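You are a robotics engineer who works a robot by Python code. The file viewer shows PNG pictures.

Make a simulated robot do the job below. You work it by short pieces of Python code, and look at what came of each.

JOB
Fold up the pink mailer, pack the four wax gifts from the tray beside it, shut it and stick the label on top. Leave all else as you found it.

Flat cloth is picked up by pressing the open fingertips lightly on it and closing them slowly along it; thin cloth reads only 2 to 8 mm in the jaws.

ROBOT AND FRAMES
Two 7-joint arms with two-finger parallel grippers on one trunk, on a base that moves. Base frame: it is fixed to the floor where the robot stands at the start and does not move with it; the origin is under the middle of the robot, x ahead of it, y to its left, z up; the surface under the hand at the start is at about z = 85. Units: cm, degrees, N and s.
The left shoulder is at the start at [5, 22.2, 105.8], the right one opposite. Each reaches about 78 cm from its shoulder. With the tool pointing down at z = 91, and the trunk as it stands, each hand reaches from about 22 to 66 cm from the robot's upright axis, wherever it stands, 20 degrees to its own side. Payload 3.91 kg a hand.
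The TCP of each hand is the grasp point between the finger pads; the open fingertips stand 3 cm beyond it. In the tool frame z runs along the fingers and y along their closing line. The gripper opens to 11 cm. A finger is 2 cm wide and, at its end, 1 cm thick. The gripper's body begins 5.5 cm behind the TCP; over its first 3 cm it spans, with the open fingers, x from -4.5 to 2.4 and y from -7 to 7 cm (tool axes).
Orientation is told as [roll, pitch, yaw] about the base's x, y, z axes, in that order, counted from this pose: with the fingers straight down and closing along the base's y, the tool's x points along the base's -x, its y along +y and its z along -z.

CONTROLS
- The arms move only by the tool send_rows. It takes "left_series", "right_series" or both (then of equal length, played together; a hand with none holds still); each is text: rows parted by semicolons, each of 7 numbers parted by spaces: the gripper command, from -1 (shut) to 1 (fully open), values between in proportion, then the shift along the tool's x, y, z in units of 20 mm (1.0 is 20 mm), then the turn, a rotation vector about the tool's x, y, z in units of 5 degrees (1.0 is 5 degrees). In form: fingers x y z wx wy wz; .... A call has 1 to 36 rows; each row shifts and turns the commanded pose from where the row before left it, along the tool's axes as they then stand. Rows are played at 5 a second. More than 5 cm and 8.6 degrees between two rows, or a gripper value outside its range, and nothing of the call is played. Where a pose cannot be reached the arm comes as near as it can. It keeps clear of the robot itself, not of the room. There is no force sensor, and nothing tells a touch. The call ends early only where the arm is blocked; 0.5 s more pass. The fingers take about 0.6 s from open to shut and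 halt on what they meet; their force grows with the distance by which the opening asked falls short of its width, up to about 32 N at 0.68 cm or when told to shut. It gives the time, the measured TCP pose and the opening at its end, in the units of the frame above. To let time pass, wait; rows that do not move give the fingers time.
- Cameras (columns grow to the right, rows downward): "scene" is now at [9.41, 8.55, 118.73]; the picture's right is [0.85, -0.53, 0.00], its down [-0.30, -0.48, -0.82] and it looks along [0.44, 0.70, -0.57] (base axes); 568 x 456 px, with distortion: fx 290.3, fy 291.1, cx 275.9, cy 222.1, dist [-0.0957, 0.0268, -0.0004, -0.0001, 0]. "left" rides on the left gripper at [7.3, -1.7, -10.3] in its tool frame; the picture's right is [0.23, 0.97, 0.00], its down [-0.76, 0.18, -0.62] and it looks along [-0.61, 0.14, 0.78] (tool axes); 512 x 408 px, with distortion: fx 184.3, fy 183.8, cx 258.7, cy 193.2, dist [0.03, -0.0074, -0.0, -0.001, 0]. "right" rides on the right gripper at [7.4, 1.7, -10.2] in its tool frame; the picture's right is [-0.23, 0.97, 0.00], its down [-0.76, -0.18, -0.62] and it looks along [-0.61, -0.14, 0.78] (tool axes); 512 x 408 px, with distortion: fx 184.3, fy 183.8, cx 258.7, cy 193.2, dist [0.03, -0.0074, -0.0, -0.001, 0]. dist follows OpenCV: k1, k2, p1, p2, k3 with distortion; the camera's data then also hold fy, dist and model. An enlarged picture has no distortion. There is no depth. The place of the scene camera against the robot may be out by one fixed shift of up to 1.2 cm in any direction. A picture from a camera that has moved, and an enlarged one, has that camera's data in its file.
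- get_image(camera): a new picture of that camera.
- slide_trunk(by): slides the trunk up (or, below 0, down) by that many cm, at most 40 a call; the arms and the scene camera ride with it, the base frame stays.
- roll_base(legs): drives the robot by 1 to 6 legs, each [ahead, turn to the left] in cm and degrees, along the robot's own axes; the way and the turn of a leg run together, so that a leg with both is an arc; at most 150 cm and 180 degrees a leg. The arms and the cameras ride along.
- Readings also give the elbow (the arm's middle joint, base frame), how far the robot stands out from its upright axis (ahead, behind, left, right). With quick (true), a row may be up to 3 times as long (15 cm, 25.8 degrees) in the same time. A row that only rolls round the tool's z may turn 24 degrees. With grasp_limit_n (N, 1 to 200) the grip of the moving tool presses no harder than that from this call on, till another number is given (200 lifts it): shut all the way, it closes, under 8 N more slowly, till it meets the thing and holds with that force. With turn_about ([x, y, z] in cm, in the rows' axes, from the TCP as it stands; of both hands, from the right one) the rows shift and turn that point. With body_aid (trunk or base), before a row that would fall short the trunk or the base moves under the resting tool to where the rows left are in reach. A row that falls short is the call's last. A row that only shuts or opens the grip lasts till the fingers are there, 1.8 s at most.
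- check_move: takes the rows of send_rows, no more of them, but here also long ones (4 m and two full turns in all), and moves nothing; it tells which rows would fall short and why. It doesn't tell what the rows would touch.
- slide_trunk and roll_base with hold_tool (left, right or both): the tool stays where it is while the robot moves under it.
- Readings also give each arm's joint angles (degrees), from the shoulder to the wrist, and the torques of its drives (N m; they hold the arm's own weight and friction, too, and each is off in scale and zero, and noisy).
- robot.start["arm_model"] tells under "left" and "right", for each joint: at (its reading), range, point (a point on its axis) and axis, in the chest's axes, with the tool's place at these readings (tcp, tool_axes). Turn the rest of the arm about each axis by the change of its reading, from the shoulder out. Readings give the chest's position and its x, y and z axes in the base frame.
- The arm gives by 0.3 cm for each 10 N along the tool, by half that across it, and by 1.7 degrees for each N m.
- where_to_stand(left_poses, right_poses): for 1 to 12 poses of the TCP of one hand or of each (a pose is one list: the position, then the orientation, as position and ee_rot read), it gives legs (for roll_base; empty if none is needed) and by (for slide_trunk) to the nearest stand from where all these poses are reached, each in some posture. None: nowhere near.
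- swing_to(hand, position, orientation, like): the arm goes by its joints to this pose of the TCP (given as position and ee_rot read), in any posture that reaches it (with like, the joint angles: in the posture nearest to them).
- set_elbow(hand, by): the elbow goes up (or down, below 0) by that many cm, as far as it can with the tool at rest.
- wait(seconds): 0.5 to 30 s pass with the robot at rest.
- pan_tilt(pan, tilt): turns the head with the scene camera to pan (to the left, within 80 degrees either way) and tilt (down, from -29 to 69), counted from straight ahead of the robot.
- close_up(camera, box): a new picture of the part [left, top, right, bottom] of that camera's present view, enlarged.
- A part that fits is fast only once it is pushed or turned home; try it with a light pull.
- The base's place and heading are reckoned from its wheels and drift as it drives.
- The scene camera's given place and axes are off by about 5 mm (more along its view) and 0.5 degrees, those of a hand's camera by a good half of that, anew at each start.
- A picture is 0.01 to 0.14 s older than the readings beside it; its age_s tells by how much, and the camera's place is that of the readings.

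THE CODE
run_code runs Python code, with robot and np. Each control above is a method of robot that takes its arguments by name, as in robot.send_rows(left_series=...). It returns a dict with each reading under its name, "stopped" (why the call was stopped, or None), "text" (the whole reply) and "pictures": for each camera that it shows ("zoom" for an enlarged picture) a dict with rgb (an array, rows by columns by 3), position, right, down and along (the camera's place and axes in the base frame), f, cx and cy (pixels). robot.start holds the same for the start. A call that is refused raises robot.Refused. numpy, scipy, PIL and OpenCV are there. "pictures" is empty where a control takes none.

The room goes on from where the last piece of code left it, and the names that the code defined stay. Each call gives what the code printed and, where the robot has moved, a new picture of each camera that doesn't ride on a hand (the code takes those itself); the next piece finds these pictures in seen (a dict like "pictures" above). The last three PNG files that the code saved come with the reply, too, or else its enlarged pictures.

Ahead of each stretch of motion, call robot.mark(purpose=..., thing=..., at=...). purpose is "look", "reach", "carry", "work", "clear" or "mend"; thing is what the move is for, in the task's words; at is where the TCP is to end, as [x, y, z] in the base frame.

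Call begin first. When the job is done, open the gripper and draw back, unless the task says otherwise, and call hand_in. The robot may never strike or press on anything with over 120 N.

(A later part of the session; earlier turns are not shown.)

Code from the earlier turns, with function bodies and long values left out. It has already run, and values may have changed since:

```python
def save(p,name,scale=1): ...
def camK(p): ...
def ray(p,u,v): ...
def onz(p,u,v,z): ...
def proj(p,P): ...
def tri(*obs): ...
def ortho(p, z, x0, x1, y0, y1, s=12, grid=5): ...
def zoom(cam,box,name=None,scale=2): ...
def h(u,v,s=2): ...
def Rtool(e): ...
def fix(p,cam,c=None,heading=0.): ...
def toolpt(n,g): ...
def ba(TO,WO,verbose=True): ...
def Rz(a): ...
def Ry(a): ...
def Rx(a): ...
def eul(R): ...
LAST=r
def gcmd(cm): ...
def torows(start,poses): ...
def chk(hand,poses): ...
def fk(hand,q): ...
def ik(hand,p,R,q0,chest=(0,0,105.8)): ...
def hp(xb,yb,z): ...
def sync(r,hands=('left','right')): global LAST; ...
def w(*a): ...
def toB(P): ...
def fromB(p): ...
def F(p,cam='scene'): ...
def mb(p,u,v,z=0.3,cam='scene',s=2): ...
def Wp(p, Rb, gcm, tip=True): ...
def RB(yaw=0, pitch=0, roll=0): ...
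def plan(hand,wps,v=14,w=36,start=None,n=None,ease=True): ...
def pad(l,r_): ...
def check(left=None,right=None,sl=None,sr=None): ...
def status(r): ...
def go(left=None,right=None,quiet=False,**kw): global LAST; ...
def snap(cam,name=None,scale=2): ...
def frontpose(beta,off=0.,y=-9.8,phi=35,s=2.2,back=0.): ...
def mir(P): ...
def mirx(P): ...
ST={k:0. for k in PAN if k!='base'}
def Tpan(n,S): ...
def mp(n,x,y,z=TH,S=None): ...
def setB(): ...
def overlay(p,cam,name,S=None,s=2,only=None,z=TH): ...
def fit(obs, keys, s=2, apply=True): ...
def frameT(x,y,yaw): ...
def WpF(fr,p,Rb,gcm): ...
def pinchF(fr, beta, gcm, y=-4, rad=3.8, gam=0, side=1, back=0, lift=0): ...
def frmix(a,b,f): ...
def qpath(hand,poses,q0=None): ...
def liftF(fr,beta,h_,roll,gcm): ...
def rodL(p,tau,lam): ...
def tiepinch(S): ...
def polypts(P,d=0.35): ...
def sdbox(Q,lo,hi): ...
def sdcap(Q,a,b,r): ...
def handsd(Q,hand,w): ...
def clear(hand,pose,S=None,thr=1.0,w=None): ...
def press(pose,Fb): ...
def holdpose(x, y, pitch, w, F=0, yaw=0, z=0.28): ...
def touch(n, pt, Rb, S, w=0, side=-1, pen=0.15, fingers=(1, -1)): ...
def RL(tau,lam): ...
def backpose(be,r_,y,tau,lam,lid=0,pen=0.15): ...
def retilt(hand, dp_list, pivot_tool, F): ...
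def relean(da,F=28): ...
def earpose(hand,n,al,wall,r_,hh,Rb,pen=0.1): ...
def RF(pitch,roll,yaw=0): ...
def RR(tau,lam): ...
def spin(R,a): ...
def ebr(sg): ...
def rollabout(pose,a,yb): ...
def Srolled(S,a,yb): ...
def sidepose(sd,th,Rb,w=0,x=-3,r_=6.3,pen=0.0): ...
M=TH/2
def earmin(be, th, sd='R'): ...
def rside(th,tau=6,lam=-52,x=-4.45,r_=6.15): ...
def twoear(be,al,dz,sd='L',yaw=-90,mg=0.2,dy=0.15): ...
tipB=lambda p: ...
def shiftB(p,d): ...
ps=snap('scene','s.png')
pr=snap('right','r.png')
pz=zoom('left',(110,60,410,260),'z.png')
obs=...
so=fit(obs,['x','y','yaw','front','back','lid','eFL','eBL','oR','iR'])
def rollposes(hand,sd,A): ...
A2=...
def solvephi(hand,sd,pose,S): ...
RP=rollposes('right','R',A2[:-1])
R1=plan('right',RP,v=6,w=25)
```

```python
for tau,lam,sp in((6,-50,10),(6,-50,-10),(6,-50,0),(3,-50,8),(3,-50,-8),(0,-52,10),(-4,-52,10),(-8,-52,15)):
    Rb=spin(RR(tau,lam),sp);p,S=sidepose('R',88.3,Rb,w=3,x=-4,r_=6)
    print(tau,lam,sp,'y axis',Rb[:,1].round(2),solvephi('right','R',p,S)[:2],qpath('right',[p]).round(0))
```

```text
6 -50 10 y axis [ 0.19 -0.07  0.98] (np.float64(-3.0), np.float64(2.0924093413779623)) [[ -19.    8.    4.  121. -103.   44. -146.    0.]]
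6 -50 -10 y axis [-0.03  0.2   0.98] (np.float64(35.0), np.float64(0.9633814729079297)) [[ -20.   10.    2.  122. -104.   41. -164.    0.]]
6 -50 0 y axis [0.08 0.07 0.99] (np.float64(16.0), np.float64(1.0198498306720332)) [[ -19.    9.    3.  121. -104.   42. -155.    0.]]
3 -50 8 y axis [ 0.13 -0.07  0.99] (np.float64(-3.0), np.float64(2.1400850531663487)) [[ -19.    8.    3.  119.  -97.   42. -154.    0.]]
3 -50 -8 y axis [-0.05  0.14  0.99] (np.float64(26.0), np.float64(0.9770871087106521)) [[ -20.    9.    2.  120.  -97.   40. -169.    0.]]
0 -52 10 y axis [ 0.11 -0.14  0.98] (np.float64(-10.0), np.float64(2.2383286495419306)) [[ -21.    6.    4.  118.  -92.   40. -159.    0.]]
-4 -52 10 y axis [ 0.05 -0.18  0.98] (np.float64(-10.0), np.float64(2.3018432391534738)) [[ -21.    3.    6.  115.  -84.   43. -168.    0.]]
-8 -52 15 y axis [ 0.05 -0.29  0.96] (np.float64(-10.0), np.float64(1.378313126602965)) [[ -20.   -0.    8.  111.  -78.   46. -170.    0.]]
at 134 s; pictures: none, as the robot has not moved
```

```python
def rollposes(hand,sd,A,pr_=True):
    out=[]
    for th,tau,lam,sp,w,r_,x in A:
        Rb=spin(RR(tau,lam),sp) if sd=='R' else spin(RL(tau,lam),-sp)
        p,S=sidepose(sd,th,Rb,w=w,x=x,r_=r_)
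        phi,s,S2=solvephi(hand,sd,p,S)
        c=clear(hand,p,S2,thr=0.9)
        if pr_: print((th,tau,lam,w,r_),tipB(p),'phi',phi,'s %.1f'%s,{k:v for k,v in c.items()})
        out.append(p)
    return out
A2=[(83,6,-50,6,0.0,6.3,-4.5),(88,6,-48,11,0.0,6.4,-4.4),(88.3,6,-45,11,3,6.0,-4.3),(88.3,10,-38,10,6.3,5.8,-4.1),(88.5,22,-27,7,7.4,5.8,-3.7),(88.5,35,-18,5,7.7,5.8,-3.3),(88.5,50,-11,3,7.5,5.8,-2.9),(88.5,65,-6,2,7.0,5.8,-2.5),(88.5,78,-3,1,6.4,5.8,-2.2),(88.5,90,0,0,5.8,5.6,-2),(88.5,90,0,0,5.3,4.6,-2),(88.5,90,0,0,4.4,3.5,-2),(88.5,90,0,0,3.2,2.6,-2),(88.5,90,0,0,2,2.15,-2),(88.5,90,0,0,0.9,2.0,-2)]
RP=rollposes('right','R',A2)
R1=plan('right',[p+(5,) for p in RP[:8]],v=5,w=24)
t_=check(None,R1);print(t_)
if 'every row' in t_:
    robot.mark(purpose='work',thing='mailer: roll the right side wall over its ears',at=list(map(float,RP[-1][0])))
    r=go(None,R1)
    ps=snap('scene','s.png'); pr=snap('right','r.png')
    pz=zoom('left',(110,60,410,260),'z.png')
```

```text
(83, 6, -50, 0.0, 6.3) [ -3.94 -13.54   6.08] phi 0 s 0.0 {'oR:f+': 0.03, 'oR:f-': 0.05, 'sR:f+': 0.55}
(88, 6, -48, 0.0, 6.4) [ -3.79 -12.94   6.42] phi 0 s 0.0 {'eFR:f+': 0.5, 'eFR:f-': 0.41, 'oR:f+': 0.02, 'oR:f-': -0.05, 'sR:f+': 0.25, 'iR:f+': 0.77}
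(88.3, 6, -45, 3, 6.0) [ -3.26 -12.96   7.91] phi -2.0 s 2.1 {'eFR:f-': 0.41, 'oR:f-': -0.02, 'iR:f+': 0.03}
(88.3, 10, -38, 6.3, 5.8) [ -2.54 -12.67   9.24] phi 6.0 s 4.0 {'eFR:f-': 0.43, 'oR:f-': -0.0, 'iR:f+': 0.05}
(88.5, 22, -27, 7.4, 5.8) [ -1.84 -11.57   9.46] phi 26.0 s 4.9 {'eFR:f-': 0.41, 'oR:f-': 0.04, 'iR:f+': 0.08}
(88.5, 35, -18, 7.7, 5.8) [ -1.51 -10.47   9.12] phi 47.0 s 5.4 {'eFR:f-': 0.43, 'oR:f-': 0.06, 'iR:f+': 0.06}
(88.5, 50, -11, 7.5, 5.8) [-1.52 -9.56  8.36] phi 69.0 s 5.7 {'eFR:f-': 0.4, 'oR:f-': 0.05, 'iR:f+': 0.14}
(88.5, 65, -6, 7.0, 5.8) [-1.61 -9.11  7.42] phi 88.0 s 5.6 {'eFR:f-': 0.42, 'oR:f-': 0.05, 'sR:f-': 0.75, 'iR:f+': 0.08}
(88.5, 78, -3, 6.4, 5.8) [-1.74 -9.06  6.6 ] phi 104.0 s 5.7 {'eFR:f-': 0.4, 'oR:f-': 0.02, 'sR:f-': 0.34, 'iR:f+': 0.12, 'iR:f-': 0.82}
(88.5, 90, 0, 5.8, 5.6) [-2.   -9.21  5.73] phi 119.0 s 5.8 {'eFR:f-': 0.4, 'oR:f-': -0.08, 'sR:f-': -0.08, 'iR:f+': 0.09, 'iR:f-': 0.39}
(88.5, 90, 0, 5.3, 4.6) [-2.   -9.44  4.73] phi 129.0 s 5.9 {'eFR:f-': 0.37, 'oR:f-': -0.1, 'sR:f-': -0.1, 'iR:f+': 0.04, 'iR:f-': 0.39}
(88.5, 90, 0, 4.4, 3.5) [-2.   -9.86  3.63] phi 142.0 s 5.9 {'eFR:f-': 0.34, 'oR:f-': -0.13, 'sR:f-': -0.13, 'iR:f+': 0.02, 'iR:f-': 0.38}
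(88.5, 90, 0, 3.2, 2.6) [ -2.   -10.43   2.73] phi 157.0 s 6.0 {'eFR:f-': 0.32, 'oR:f-': -0.16, 'sR:f-': -0.16, 'iR:f+': 0.12, 'iR:f-': 0.38}
(88.5, 90, 0, 2, 2.15) [ -2.   -11.02   2.28] phi 169.0 s 5.9 {'eFR:f-': 0.31, 'oR:f-': -0.17, 'sR:f-': -0.17, 'iR:f+': 0.08, 'iR:f-': 0.38}
(88.5, 90, 0, 0.9, 2.0) [ -2.   -11.57   2.13] phi 0 s 0.0 {'eFR:f+': 0.33, 'eFR:f-': 0.3, 'oR:f+': 0.66, 'oR:f-': -0.17, 'sR:f+': 0.8, 'sR:f-': -0.19, 'iR:f+': 0.82, 'iR:f-': -0.48, 'iR:body': -2.37, 'iR:wrist': -0.29}
21 rows (step 1): every row is in reach
left tipB [-0.37 10.37  7.35] err [-0.1  -0.25  0.73] rot [-0.1  -0.2  -0.05] open 4.79 q [80.2, 32.8, -86.9, 97.5, 81.5, -88.8, -24.6] elb [-14.  36.  30.]
right tipB [-1.57 -9.06  7.37] err [ 0.03  0.03 -0.06] rot [ 0.19 -0.17  0.13] open 7.09 q [39.1, 25.8, -34.6, 104.4, -116.6, 99.3, -123.6] elb [-22. -35.  14.]
t 139.6 stopped None
at 140 s; pictures: scene, s.png, r.png, z.png
```

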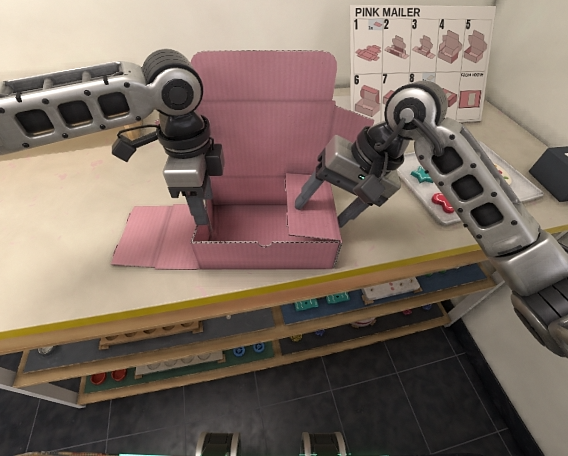

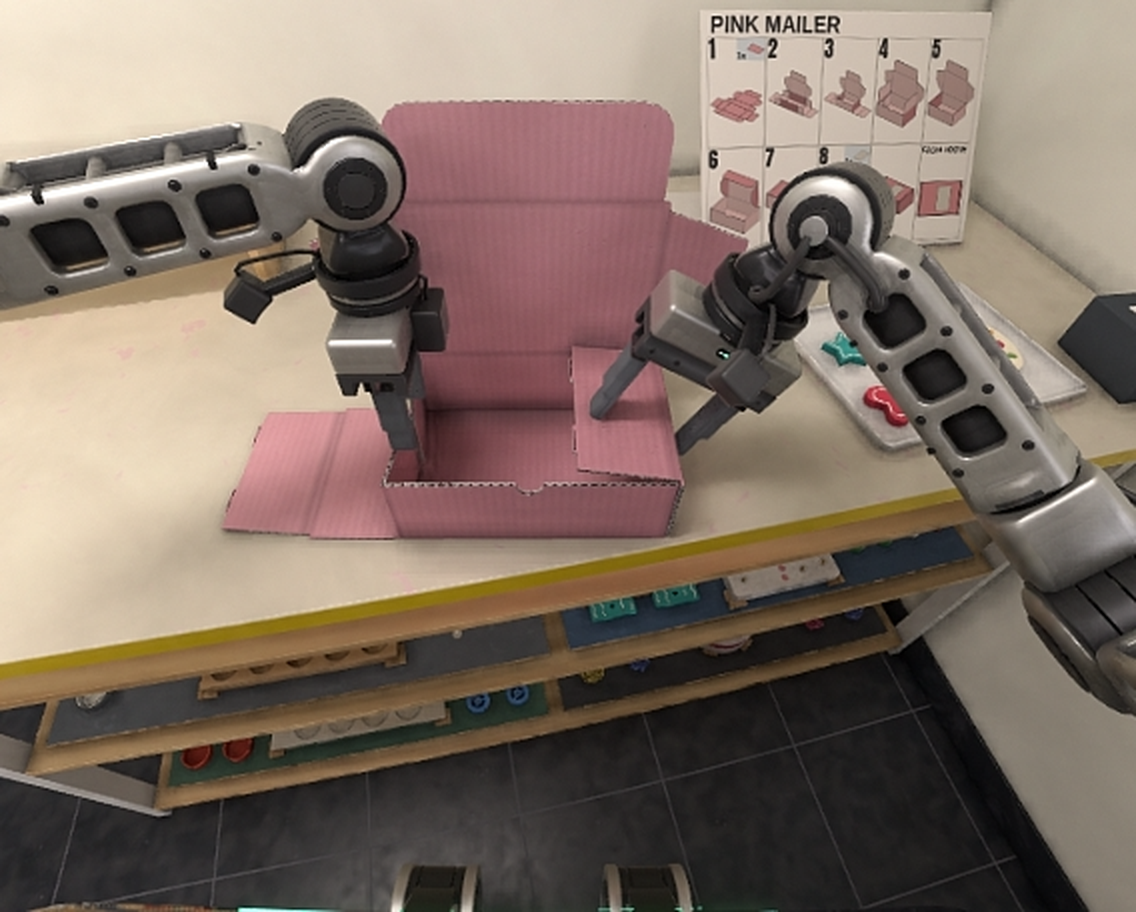

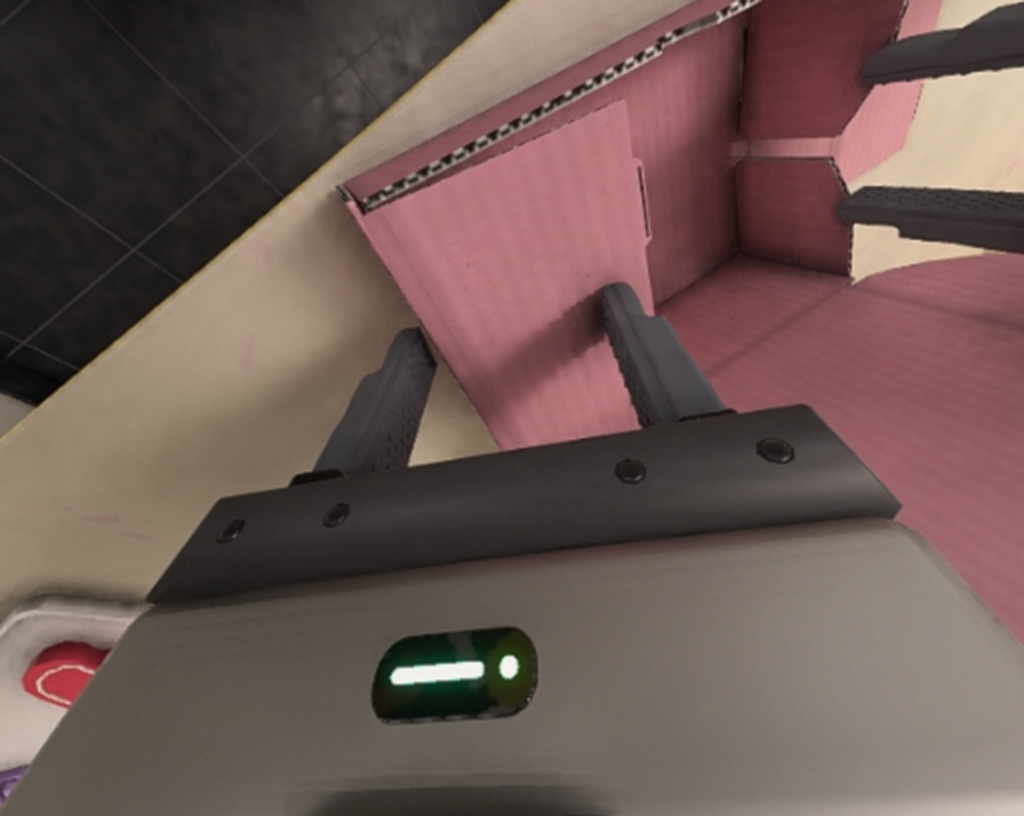

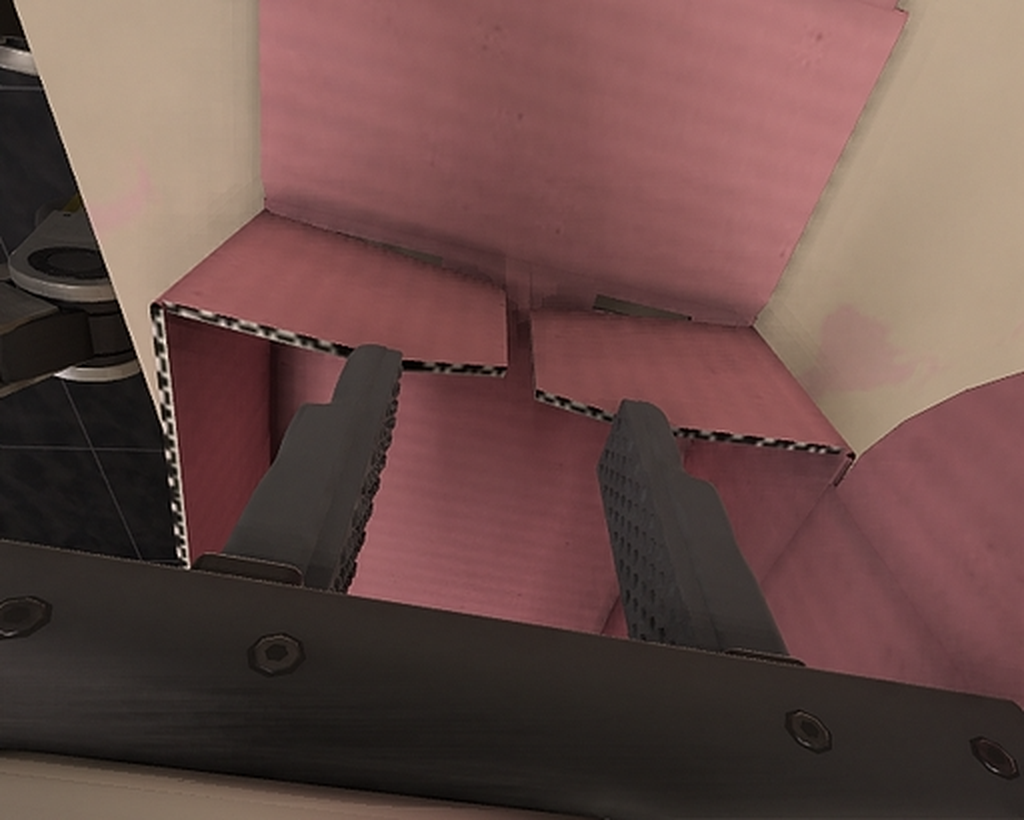

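```python
pz2=zoom('right',(140,20,340,180),'z.png')
ps2=zoom('scene',(270,160,380,280),'s.png')
```

```text
at 140 s; pictures: z.png, s.png
```

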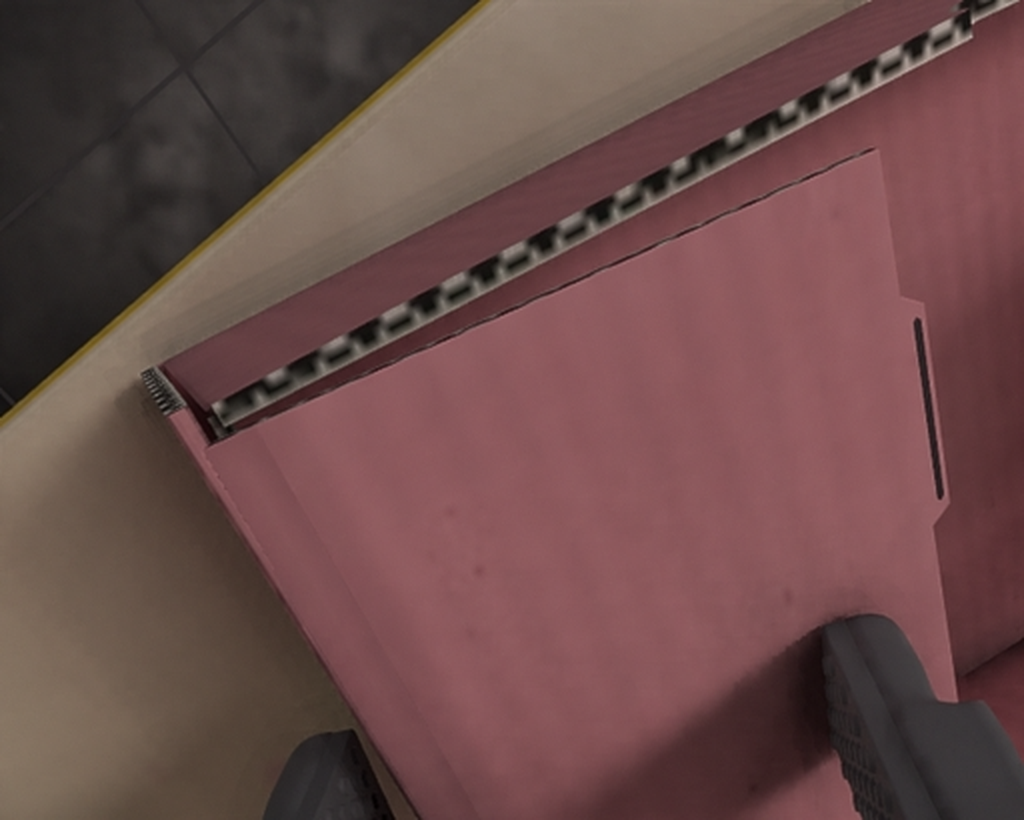

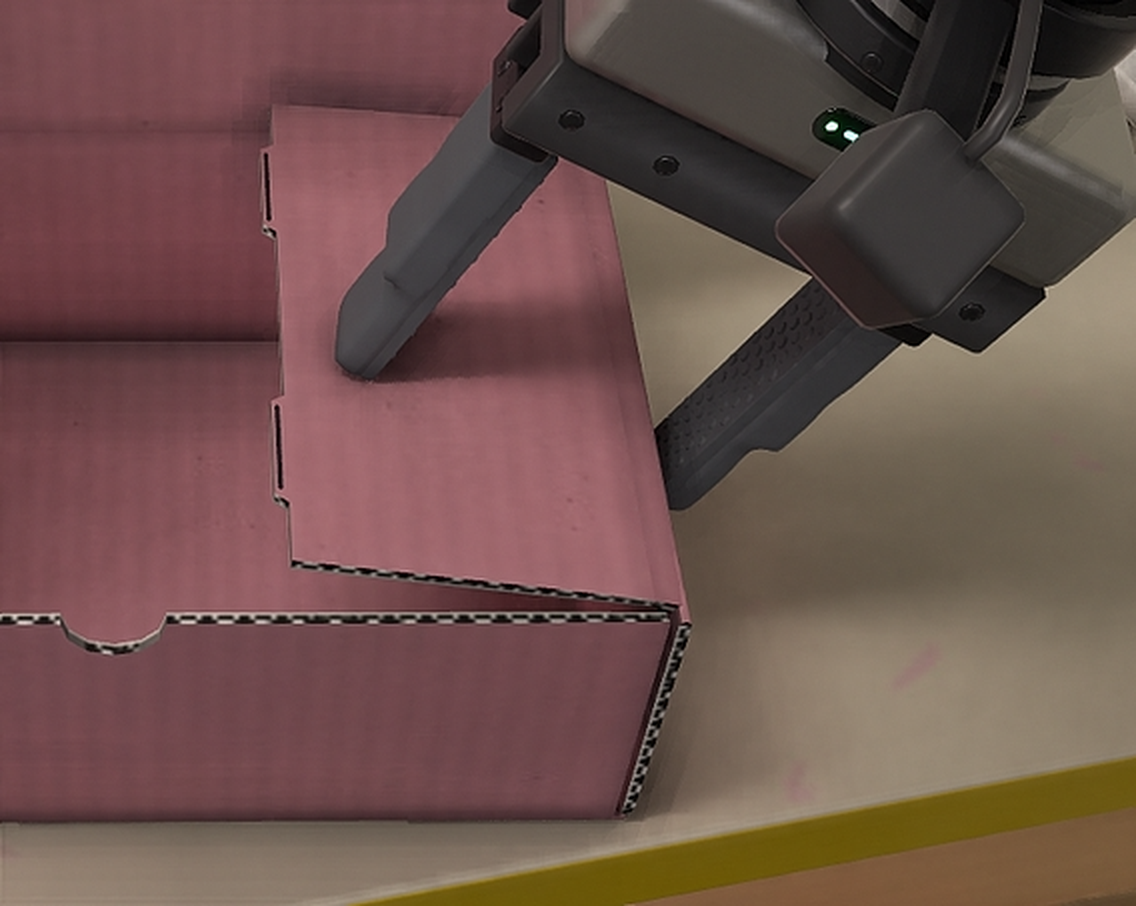

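```python
ST.update(oR=88,sR=40,iR=40)
obs=[(pz2,'right',(218,414),'front',(-15.42,-11.58,M)),(pz2,'right',(876,150),'iR',(-7.07,-27.87,0)),(pz2,'right',(146,372),'oR',(-7.75,-11.85,0)),
(ps2,'scene',(292,562),'iR',(-7.07,-27.87,0)),(ps2,'scene',(273,105),'iR',(7.07,-27.87,0)),(ps2,'scene',(668,617),'front',(-15.42,-11.58,M)),(ps2,'scene',(686,628),'oR',(-7.75,-19.6,M)),(ps2,'scene',(628,812),'oR',(-7.75,-11.9,M)),
(pz,'left',(157,307),'front',(-15.3,11.58,M)),(pz,'left',(852,455),'back',(15.2,11.58,M)),(pz,'left',(906,12),'oL',(7.75,19.65)),(ps,'scene',(223,527),'iL',(-7.07,27.87)),(ps,'scene',(268,412),'iL',(7.07,27.87))]
so=fit(obs,['x','y','yaw','front','back','oR','sR','iR']);print(so.fun.round(2))
setB();status(LAST)
overlay(ps2,'scene','s.png');overlay(pz2,'right','r.png')
RP=rollposes('right','R',A2[7:-1])
```

```text
fit {'x': 34.59, 'y': 60.49, 'yaw': 10.71, 'front': 90.55, 'back': 89.0, 'oR': 89.31, 'sR': 82.2, 'iR': 1.26} max res 0.18
[ 0.09 -0.12  0.    0.09 -0.1  -0.08  0.1  -0.08  0.01 -0.04  0.05 -0.02 -0.02  0.03 -0.02  0.02  0.06  0.01  0.02 -0.02  0.02  0.12  0.17  0.05 -0.05  0.1
 -0.04 -0.07 -0.04 -0.05 -0.15 -0.18 -0.1  -0.03  0.14  0.1  -0.11  0.09 -0.01 -0.   -0.   -0.    0.   -0.    0.    0.   -0.  ]
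left tipB [-0.32 10.43  7.35] err [-0.1  -0.25  0.73] rot [-0.1  -0.2  -0.05] open 4.79 q [80.2, 32.8, -86.9, 97.5, 81.5, -88.8, -24.6] elb [-14.  36.  30.]
right tipB [-1.41 -9.01  7.37] err [ 0.03  0.03 -0.06] rot [ 0.19 -0.17  0.13] open 7.09 q [39.1, 25.8, -34.6, 104.4, -116.6, 99.3, -123.6] elb [-22. -35.  14.]
t 139.6 stopped None
(88.5, 65, -6, 7.0, 5.8) [-1.61 -9.11  7.42] phi 88.0 s 5.6 {'eFR:f-': 0.42, 'oR:f-': 0.05, 'sR:f-': 0.75, 'iR:f+': 0.08}
(88.5, 78, -3, 6.4, 5.8) [-1.74 -9.06  6.6 ] phi 104.0 s 5.7 {'eFR:f-': 0.4, 'oR:f-': 0.02, 'sR:f-': 0.34, 'iR:f+': 0.12, 'iR:f-': 0.82}
(88.5, 90, 0, 5.8, 5.6) [-2.   -9.21  5.73] phi 119.0 s 5.8 {'eFR:f-': 0.4, 'oR:f-': -0.08, 'sR:f-': -0.08, 'iR:f+': 0.09, 'iR:f-': 0.39}
(88.5, 90, 0, 5.3, 4.6) [-2.   -9.44  4.73] phi 129.0 s 5.9 {'eFR:f-': 0.37, 'oR:f-': -0.1, 'sR:f-': -0.1, 'iR:f+': 0.04, 'iR:f-': 0.39}
(88.5, 90, 0, 4.4, 3.5) [-2.   -9.86  3.63] phi 142.0 s 5.9 {'eFR:f-': 0.34, 'oR:f-': -0.13, 'sR:f-': -0.13, 'iR:f+': 0.02, 'iR:f-': 0.38}
(88.5, 90, 0, 3.2, 2.6) [ -2.   -10.43   2.73] phi 157.0 s 6.0 {'eFR:f-': 0.32, 'oR:f-': -0.16, 'sR:f-': -0.16, 'iR:f+': 0.12, 'iR:f-': 0.38}
(88.5, 90, 0, 2, 2.15) [ -2.   -11.02   2.28] phi 169.0 s 5.9 {'eFR:f-': 0.31, 'oR:f-': -0.17, 'sR:f-': -0.17, 'iR:f+': 0.08, 'iR:f-': 0.38}
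at 140 s; pictures: s.png, r.png
```

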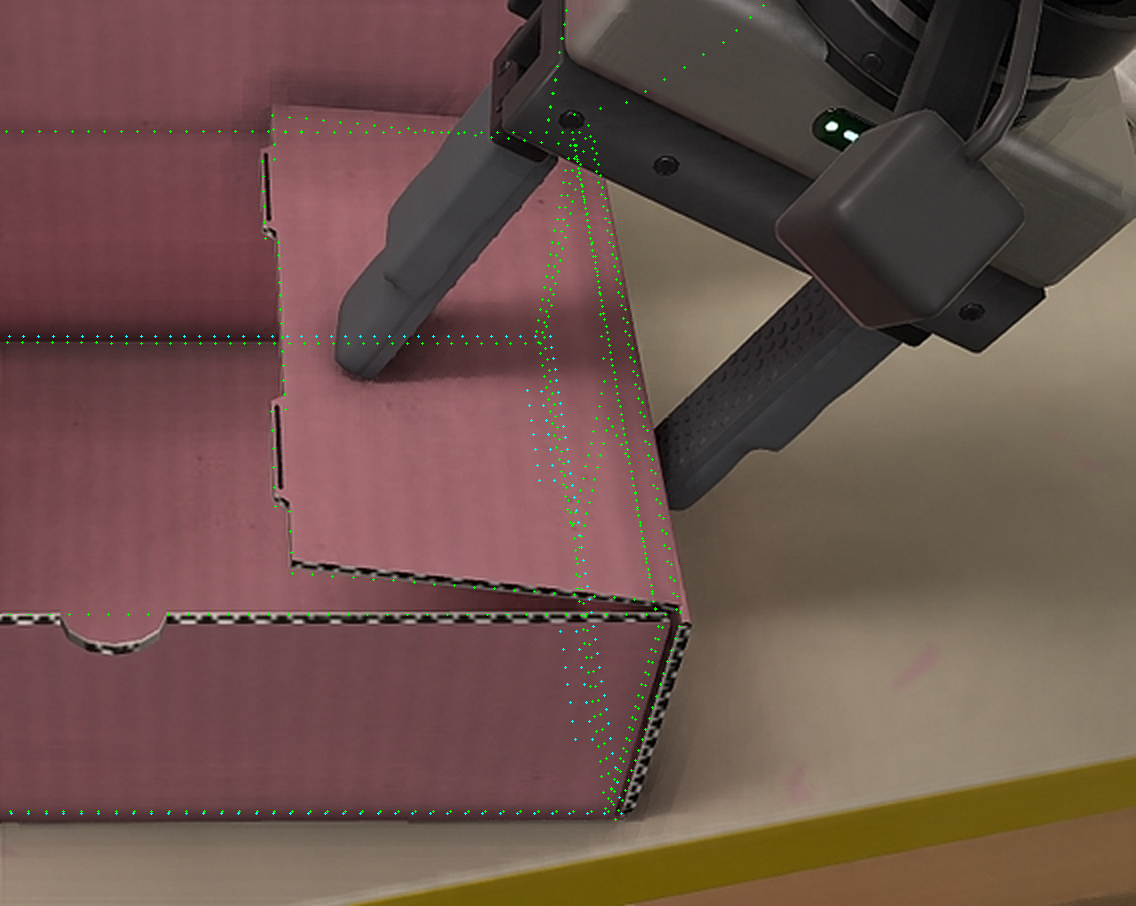

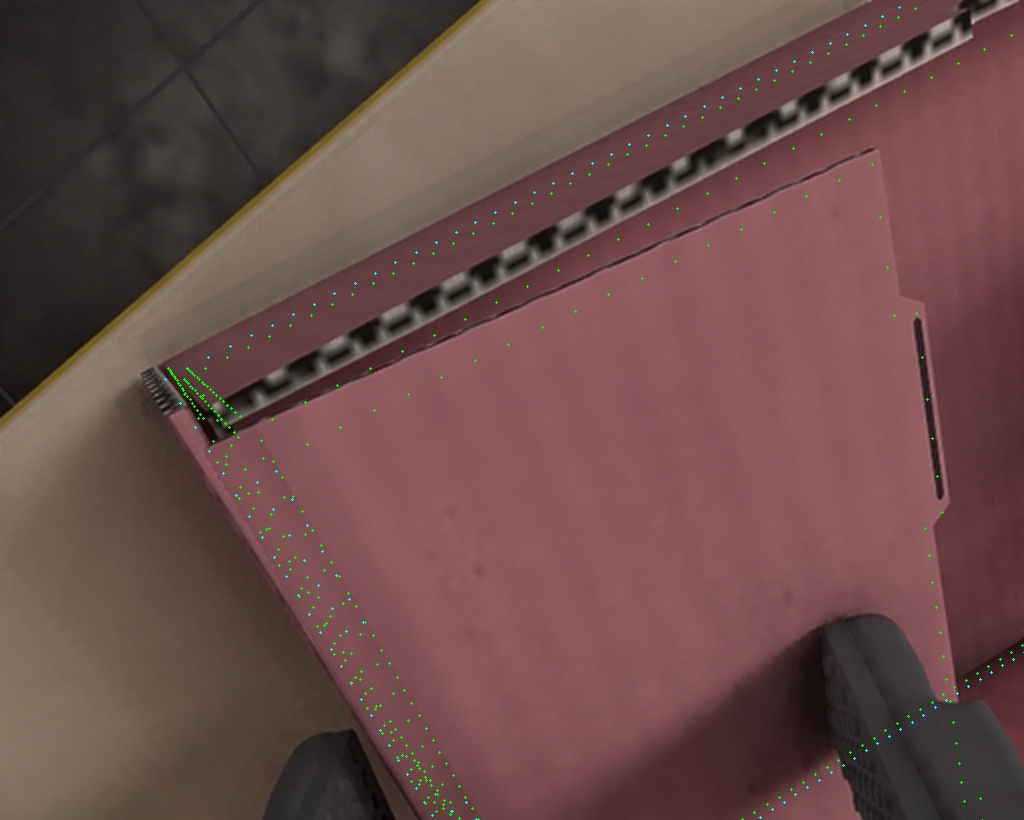

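```python
R1=plan('right',[RP[1]+(5,),RP[2]+(5,),RP[3]+(4,),RP[4]+(4,),RP[5]+(3,),RP[6]+(2,)],v=5,w=26)
t_=check(None,R1);print(t_)
if 'every row' in t_:
    r=go(None,R1)
    ps=snap('scene','s.png'); pr=snap('right','r.png')
    pz2=zoom('right',(160,40,400,230),'z.png')
```

```text
13 rows (step 1): every row is in reach
left tipB [-0.25 10.72  7.12] err [-0.03  0.04  0.5 ] rot [-0.1  -0.2  -0.05] open 4.85 q [80.2, 32.8, -86.9, 97.5, 81.5, -88.8, -24.6] elb [-14.  36.  30.]
right tipB [ -1.97 -10.44   2.89] err [0.02 0.53 0.61] rot [ 1.   -0.3   0.29] open 2.26 q [58.8, 27.9, -67.7, 98.1, -116.2, 98.4, -118.1] elb [-17. -35.  21.]
t 142.7 stopped None
at 143 s; pictures: scene, s.png, r.png, z.png
```

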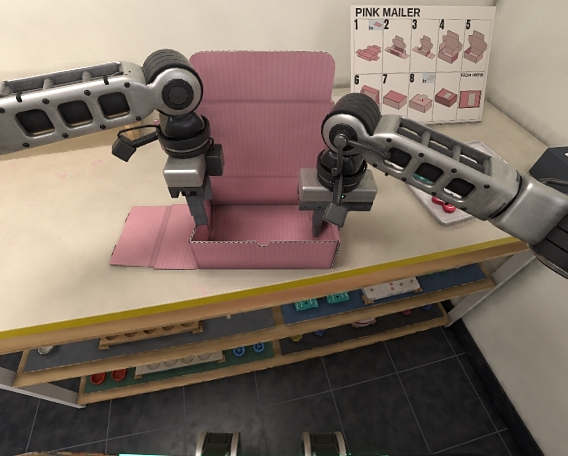

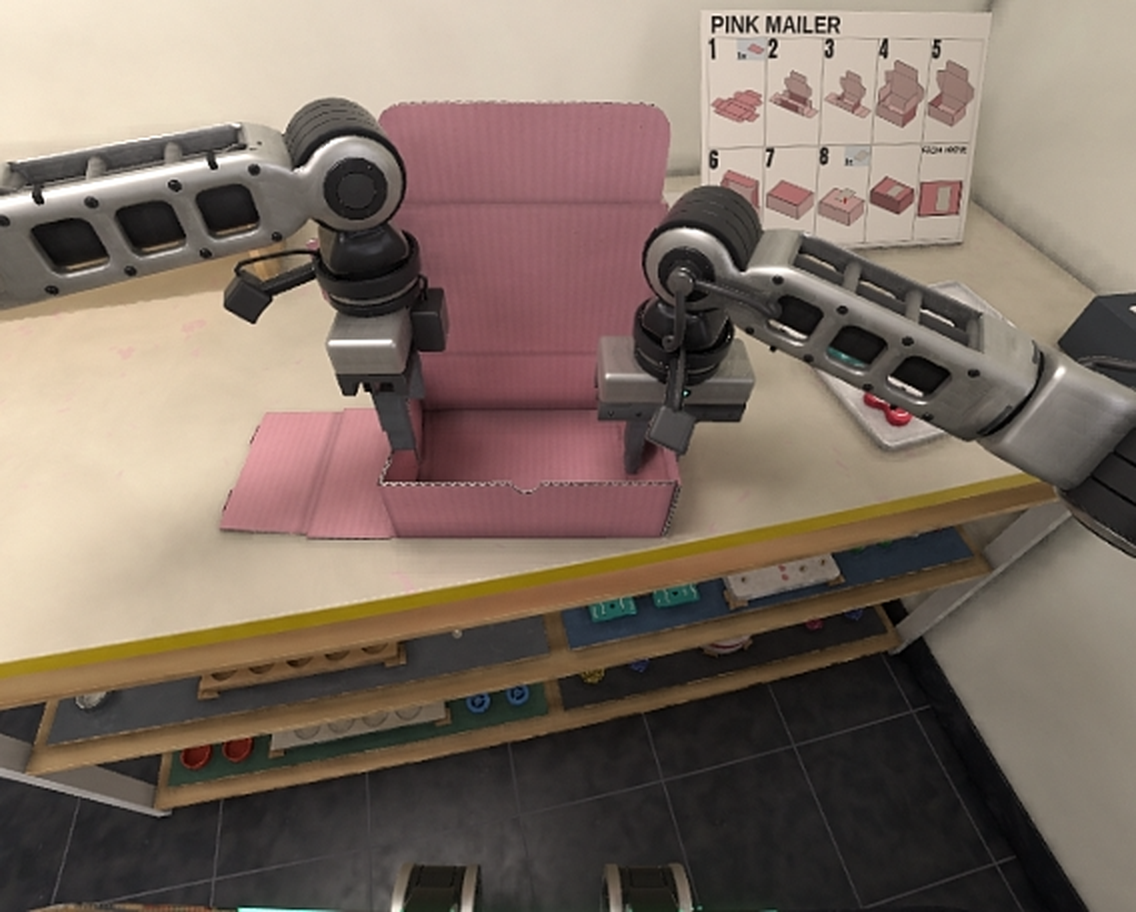

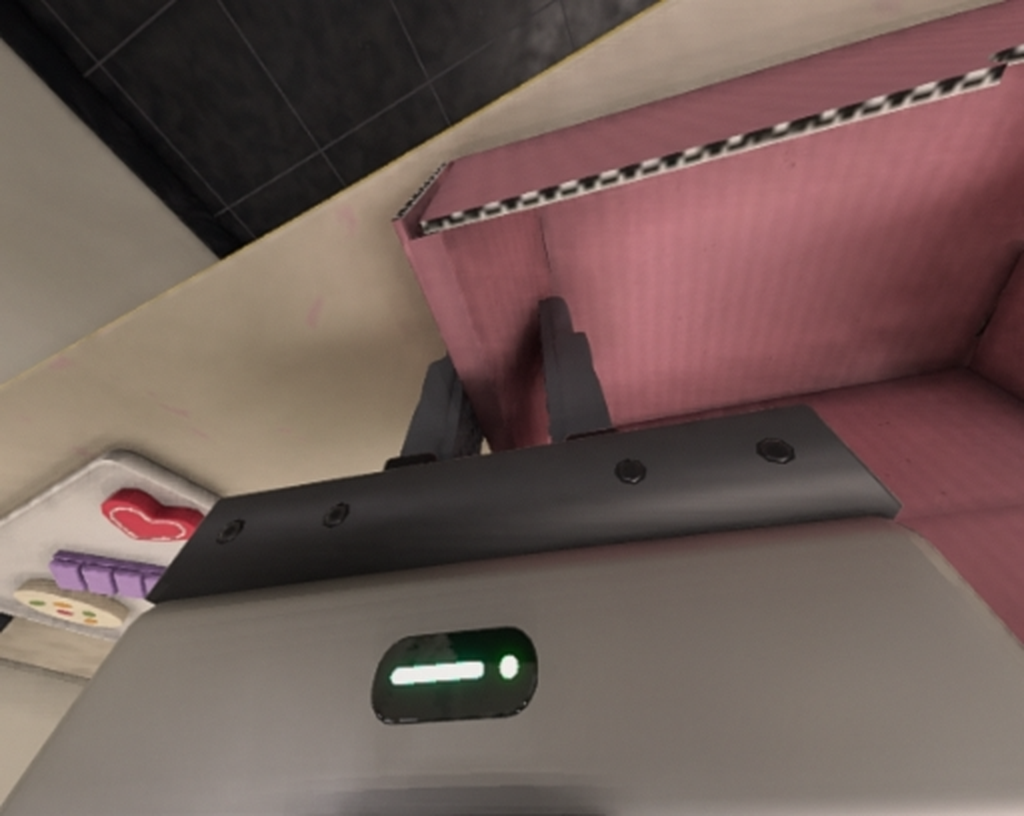

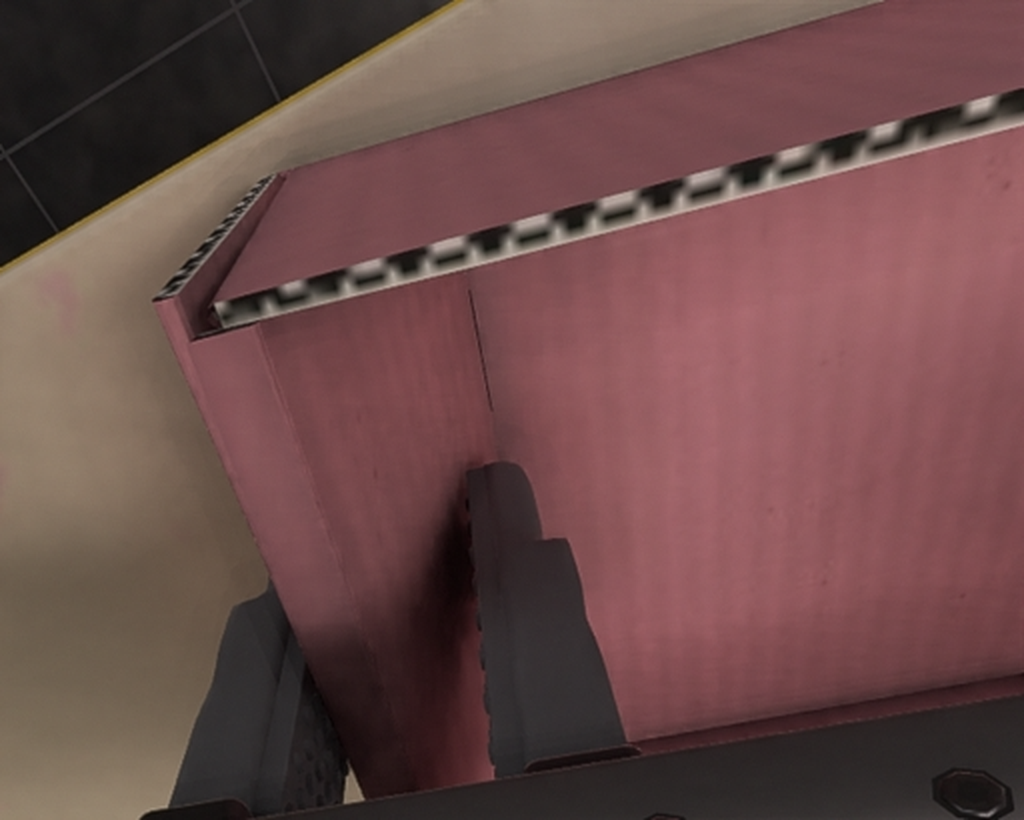

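```python
w1=Wp([-2,-10.95,3.0],RB(0),2.0);w2=Wp([-2,-11.25,3.3],RB(0),1.3);w3=Wp([-2,-11.52,3.45],RB(0),0.55)
R1=plan('right',[w1+(1.5,),w2+(0.7,),w3+(0.6,)],n=9)
print(check(None,R1))
r=go(None,R1)
ps=snap('scene','s.png'); pr=snap('right','r.png')
pz2=zoom('right',(160,40,400,230),'z.png')
```

```text
9 rows (step 1): every row is in reach
left tipB [-0.24 10.69  7.12] err [-0.01  0.    0.5 ] rot [ 0.   -0.1  -0.05] open 4.85 q [80.3, 32.8, -86.9, 97.6, 81.6, -88.9, -24.5] elb [-14.  36.  31.]
right tipB [ -1.94 -11.27   3.32] err [ 0.05  0.27 -0.13] rot [-0.3  -0.2   0.19] open 0.87 q [59.5, 28.5, -67.8, 98.7, -115.9, 99.8, -117.8] elb [-17. -36.  21.]
t 144.7 stopped None
at 145 s; pictures: scene, s.png, r.png, z.png
```

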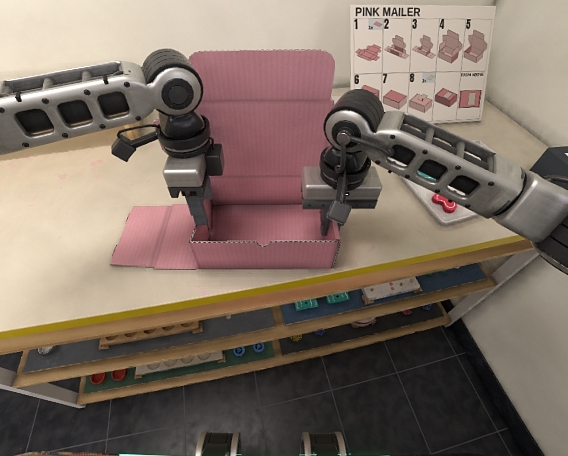

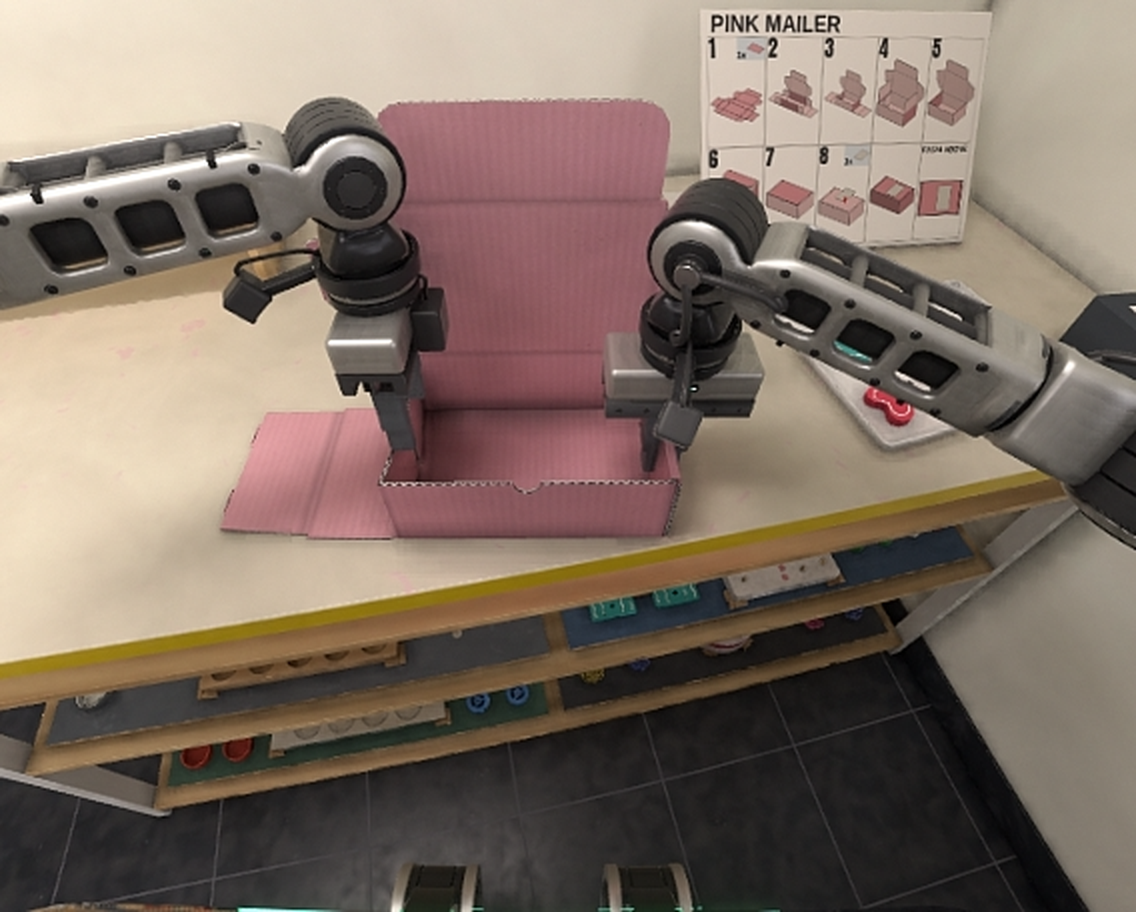

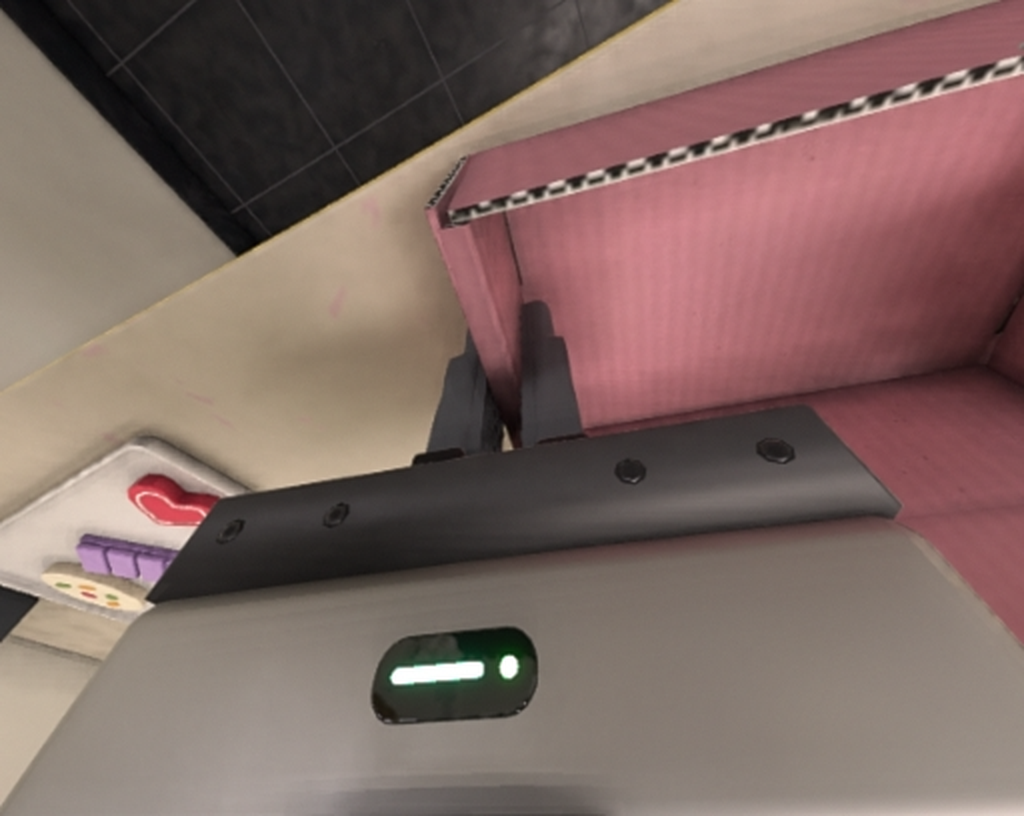

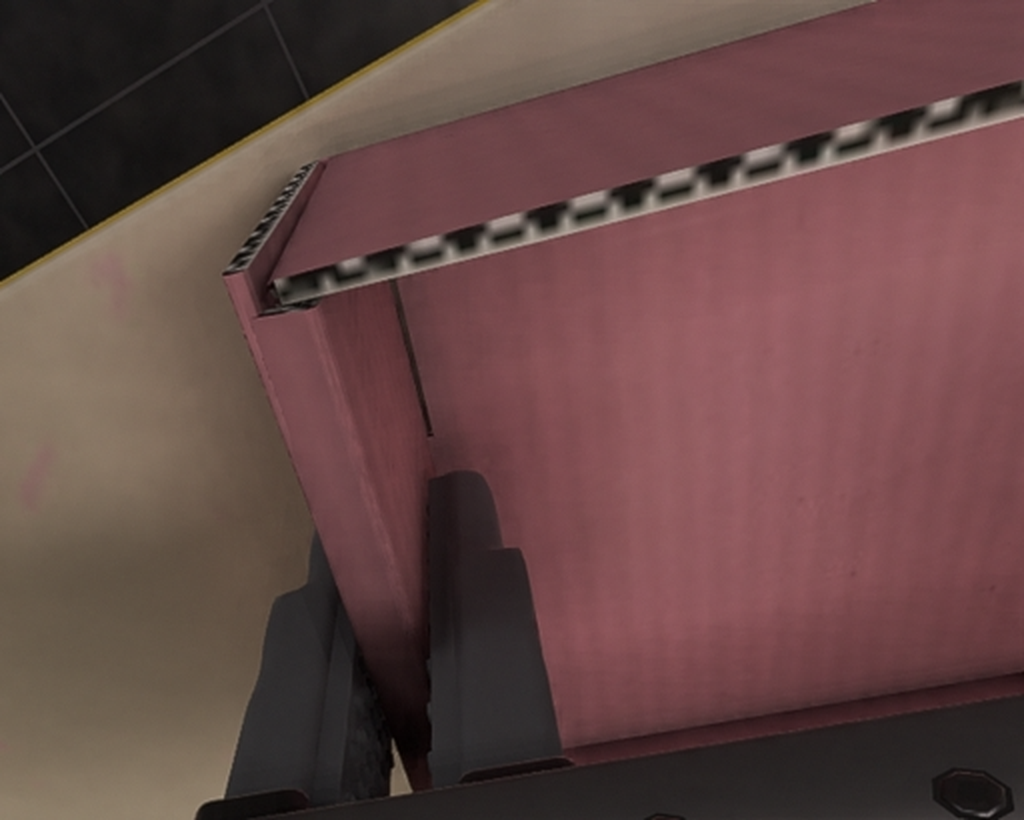

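```python
pz2=zoom('right',(215,90,295,160),'z.png')
ps2=zoom('scene',(290,190,360,275),'s.png')
print(LAST['text'])
```

```text
t: 144.7
left_position: [32.36, 70.94, 95.17]
left_ee_rot: [0.1, 0.0, -78.9]
left_opening: 4.85
left_joint angles: [80.3, 32.8, -86.9, 97.6, 81.6, -88.9, -24.5]
left_joint torques: [7.22, 0.52, 2.5, 0.04, 0.03, 0.01, -0.18]
left_elbow: [14.19, 93.07, 115.67]
right_position: [34.76, 49.07, 91.37]
right_ee_rot: [-0.3, -0.2, 10.9]
right_opening: 0.87
right_joint angles: [59.5, 28.5, -67.8, 98.7, -115.9, 99.8, -117.8]
right_joint torques: [12.26, 1.76, 6.61, 2.39, -0.05, 0.08, -0.04]
right_elbow: [24.39, 22.41, 106.45]
right joints allow a turn about the tool's z of: [300.0, -60.0]
trunk travel left (down, up): [-43.7, 4.5]
robot x, y, heading: [-9.86, 51.37, 10.2]
stands out: [50.5, 29.3, 42.7, 41.6]
chest position: [-9.67, 51.52, 119.62]
chest axes: [[0.984, 0.1779, 0.0009], [-0.1779, 0.984, 0.0001], [-0.0008, -0.0002, 1.0]]
head pan, tilt: [0.0, 50.1]
at 145 s; pictures: z.png, s.png
```

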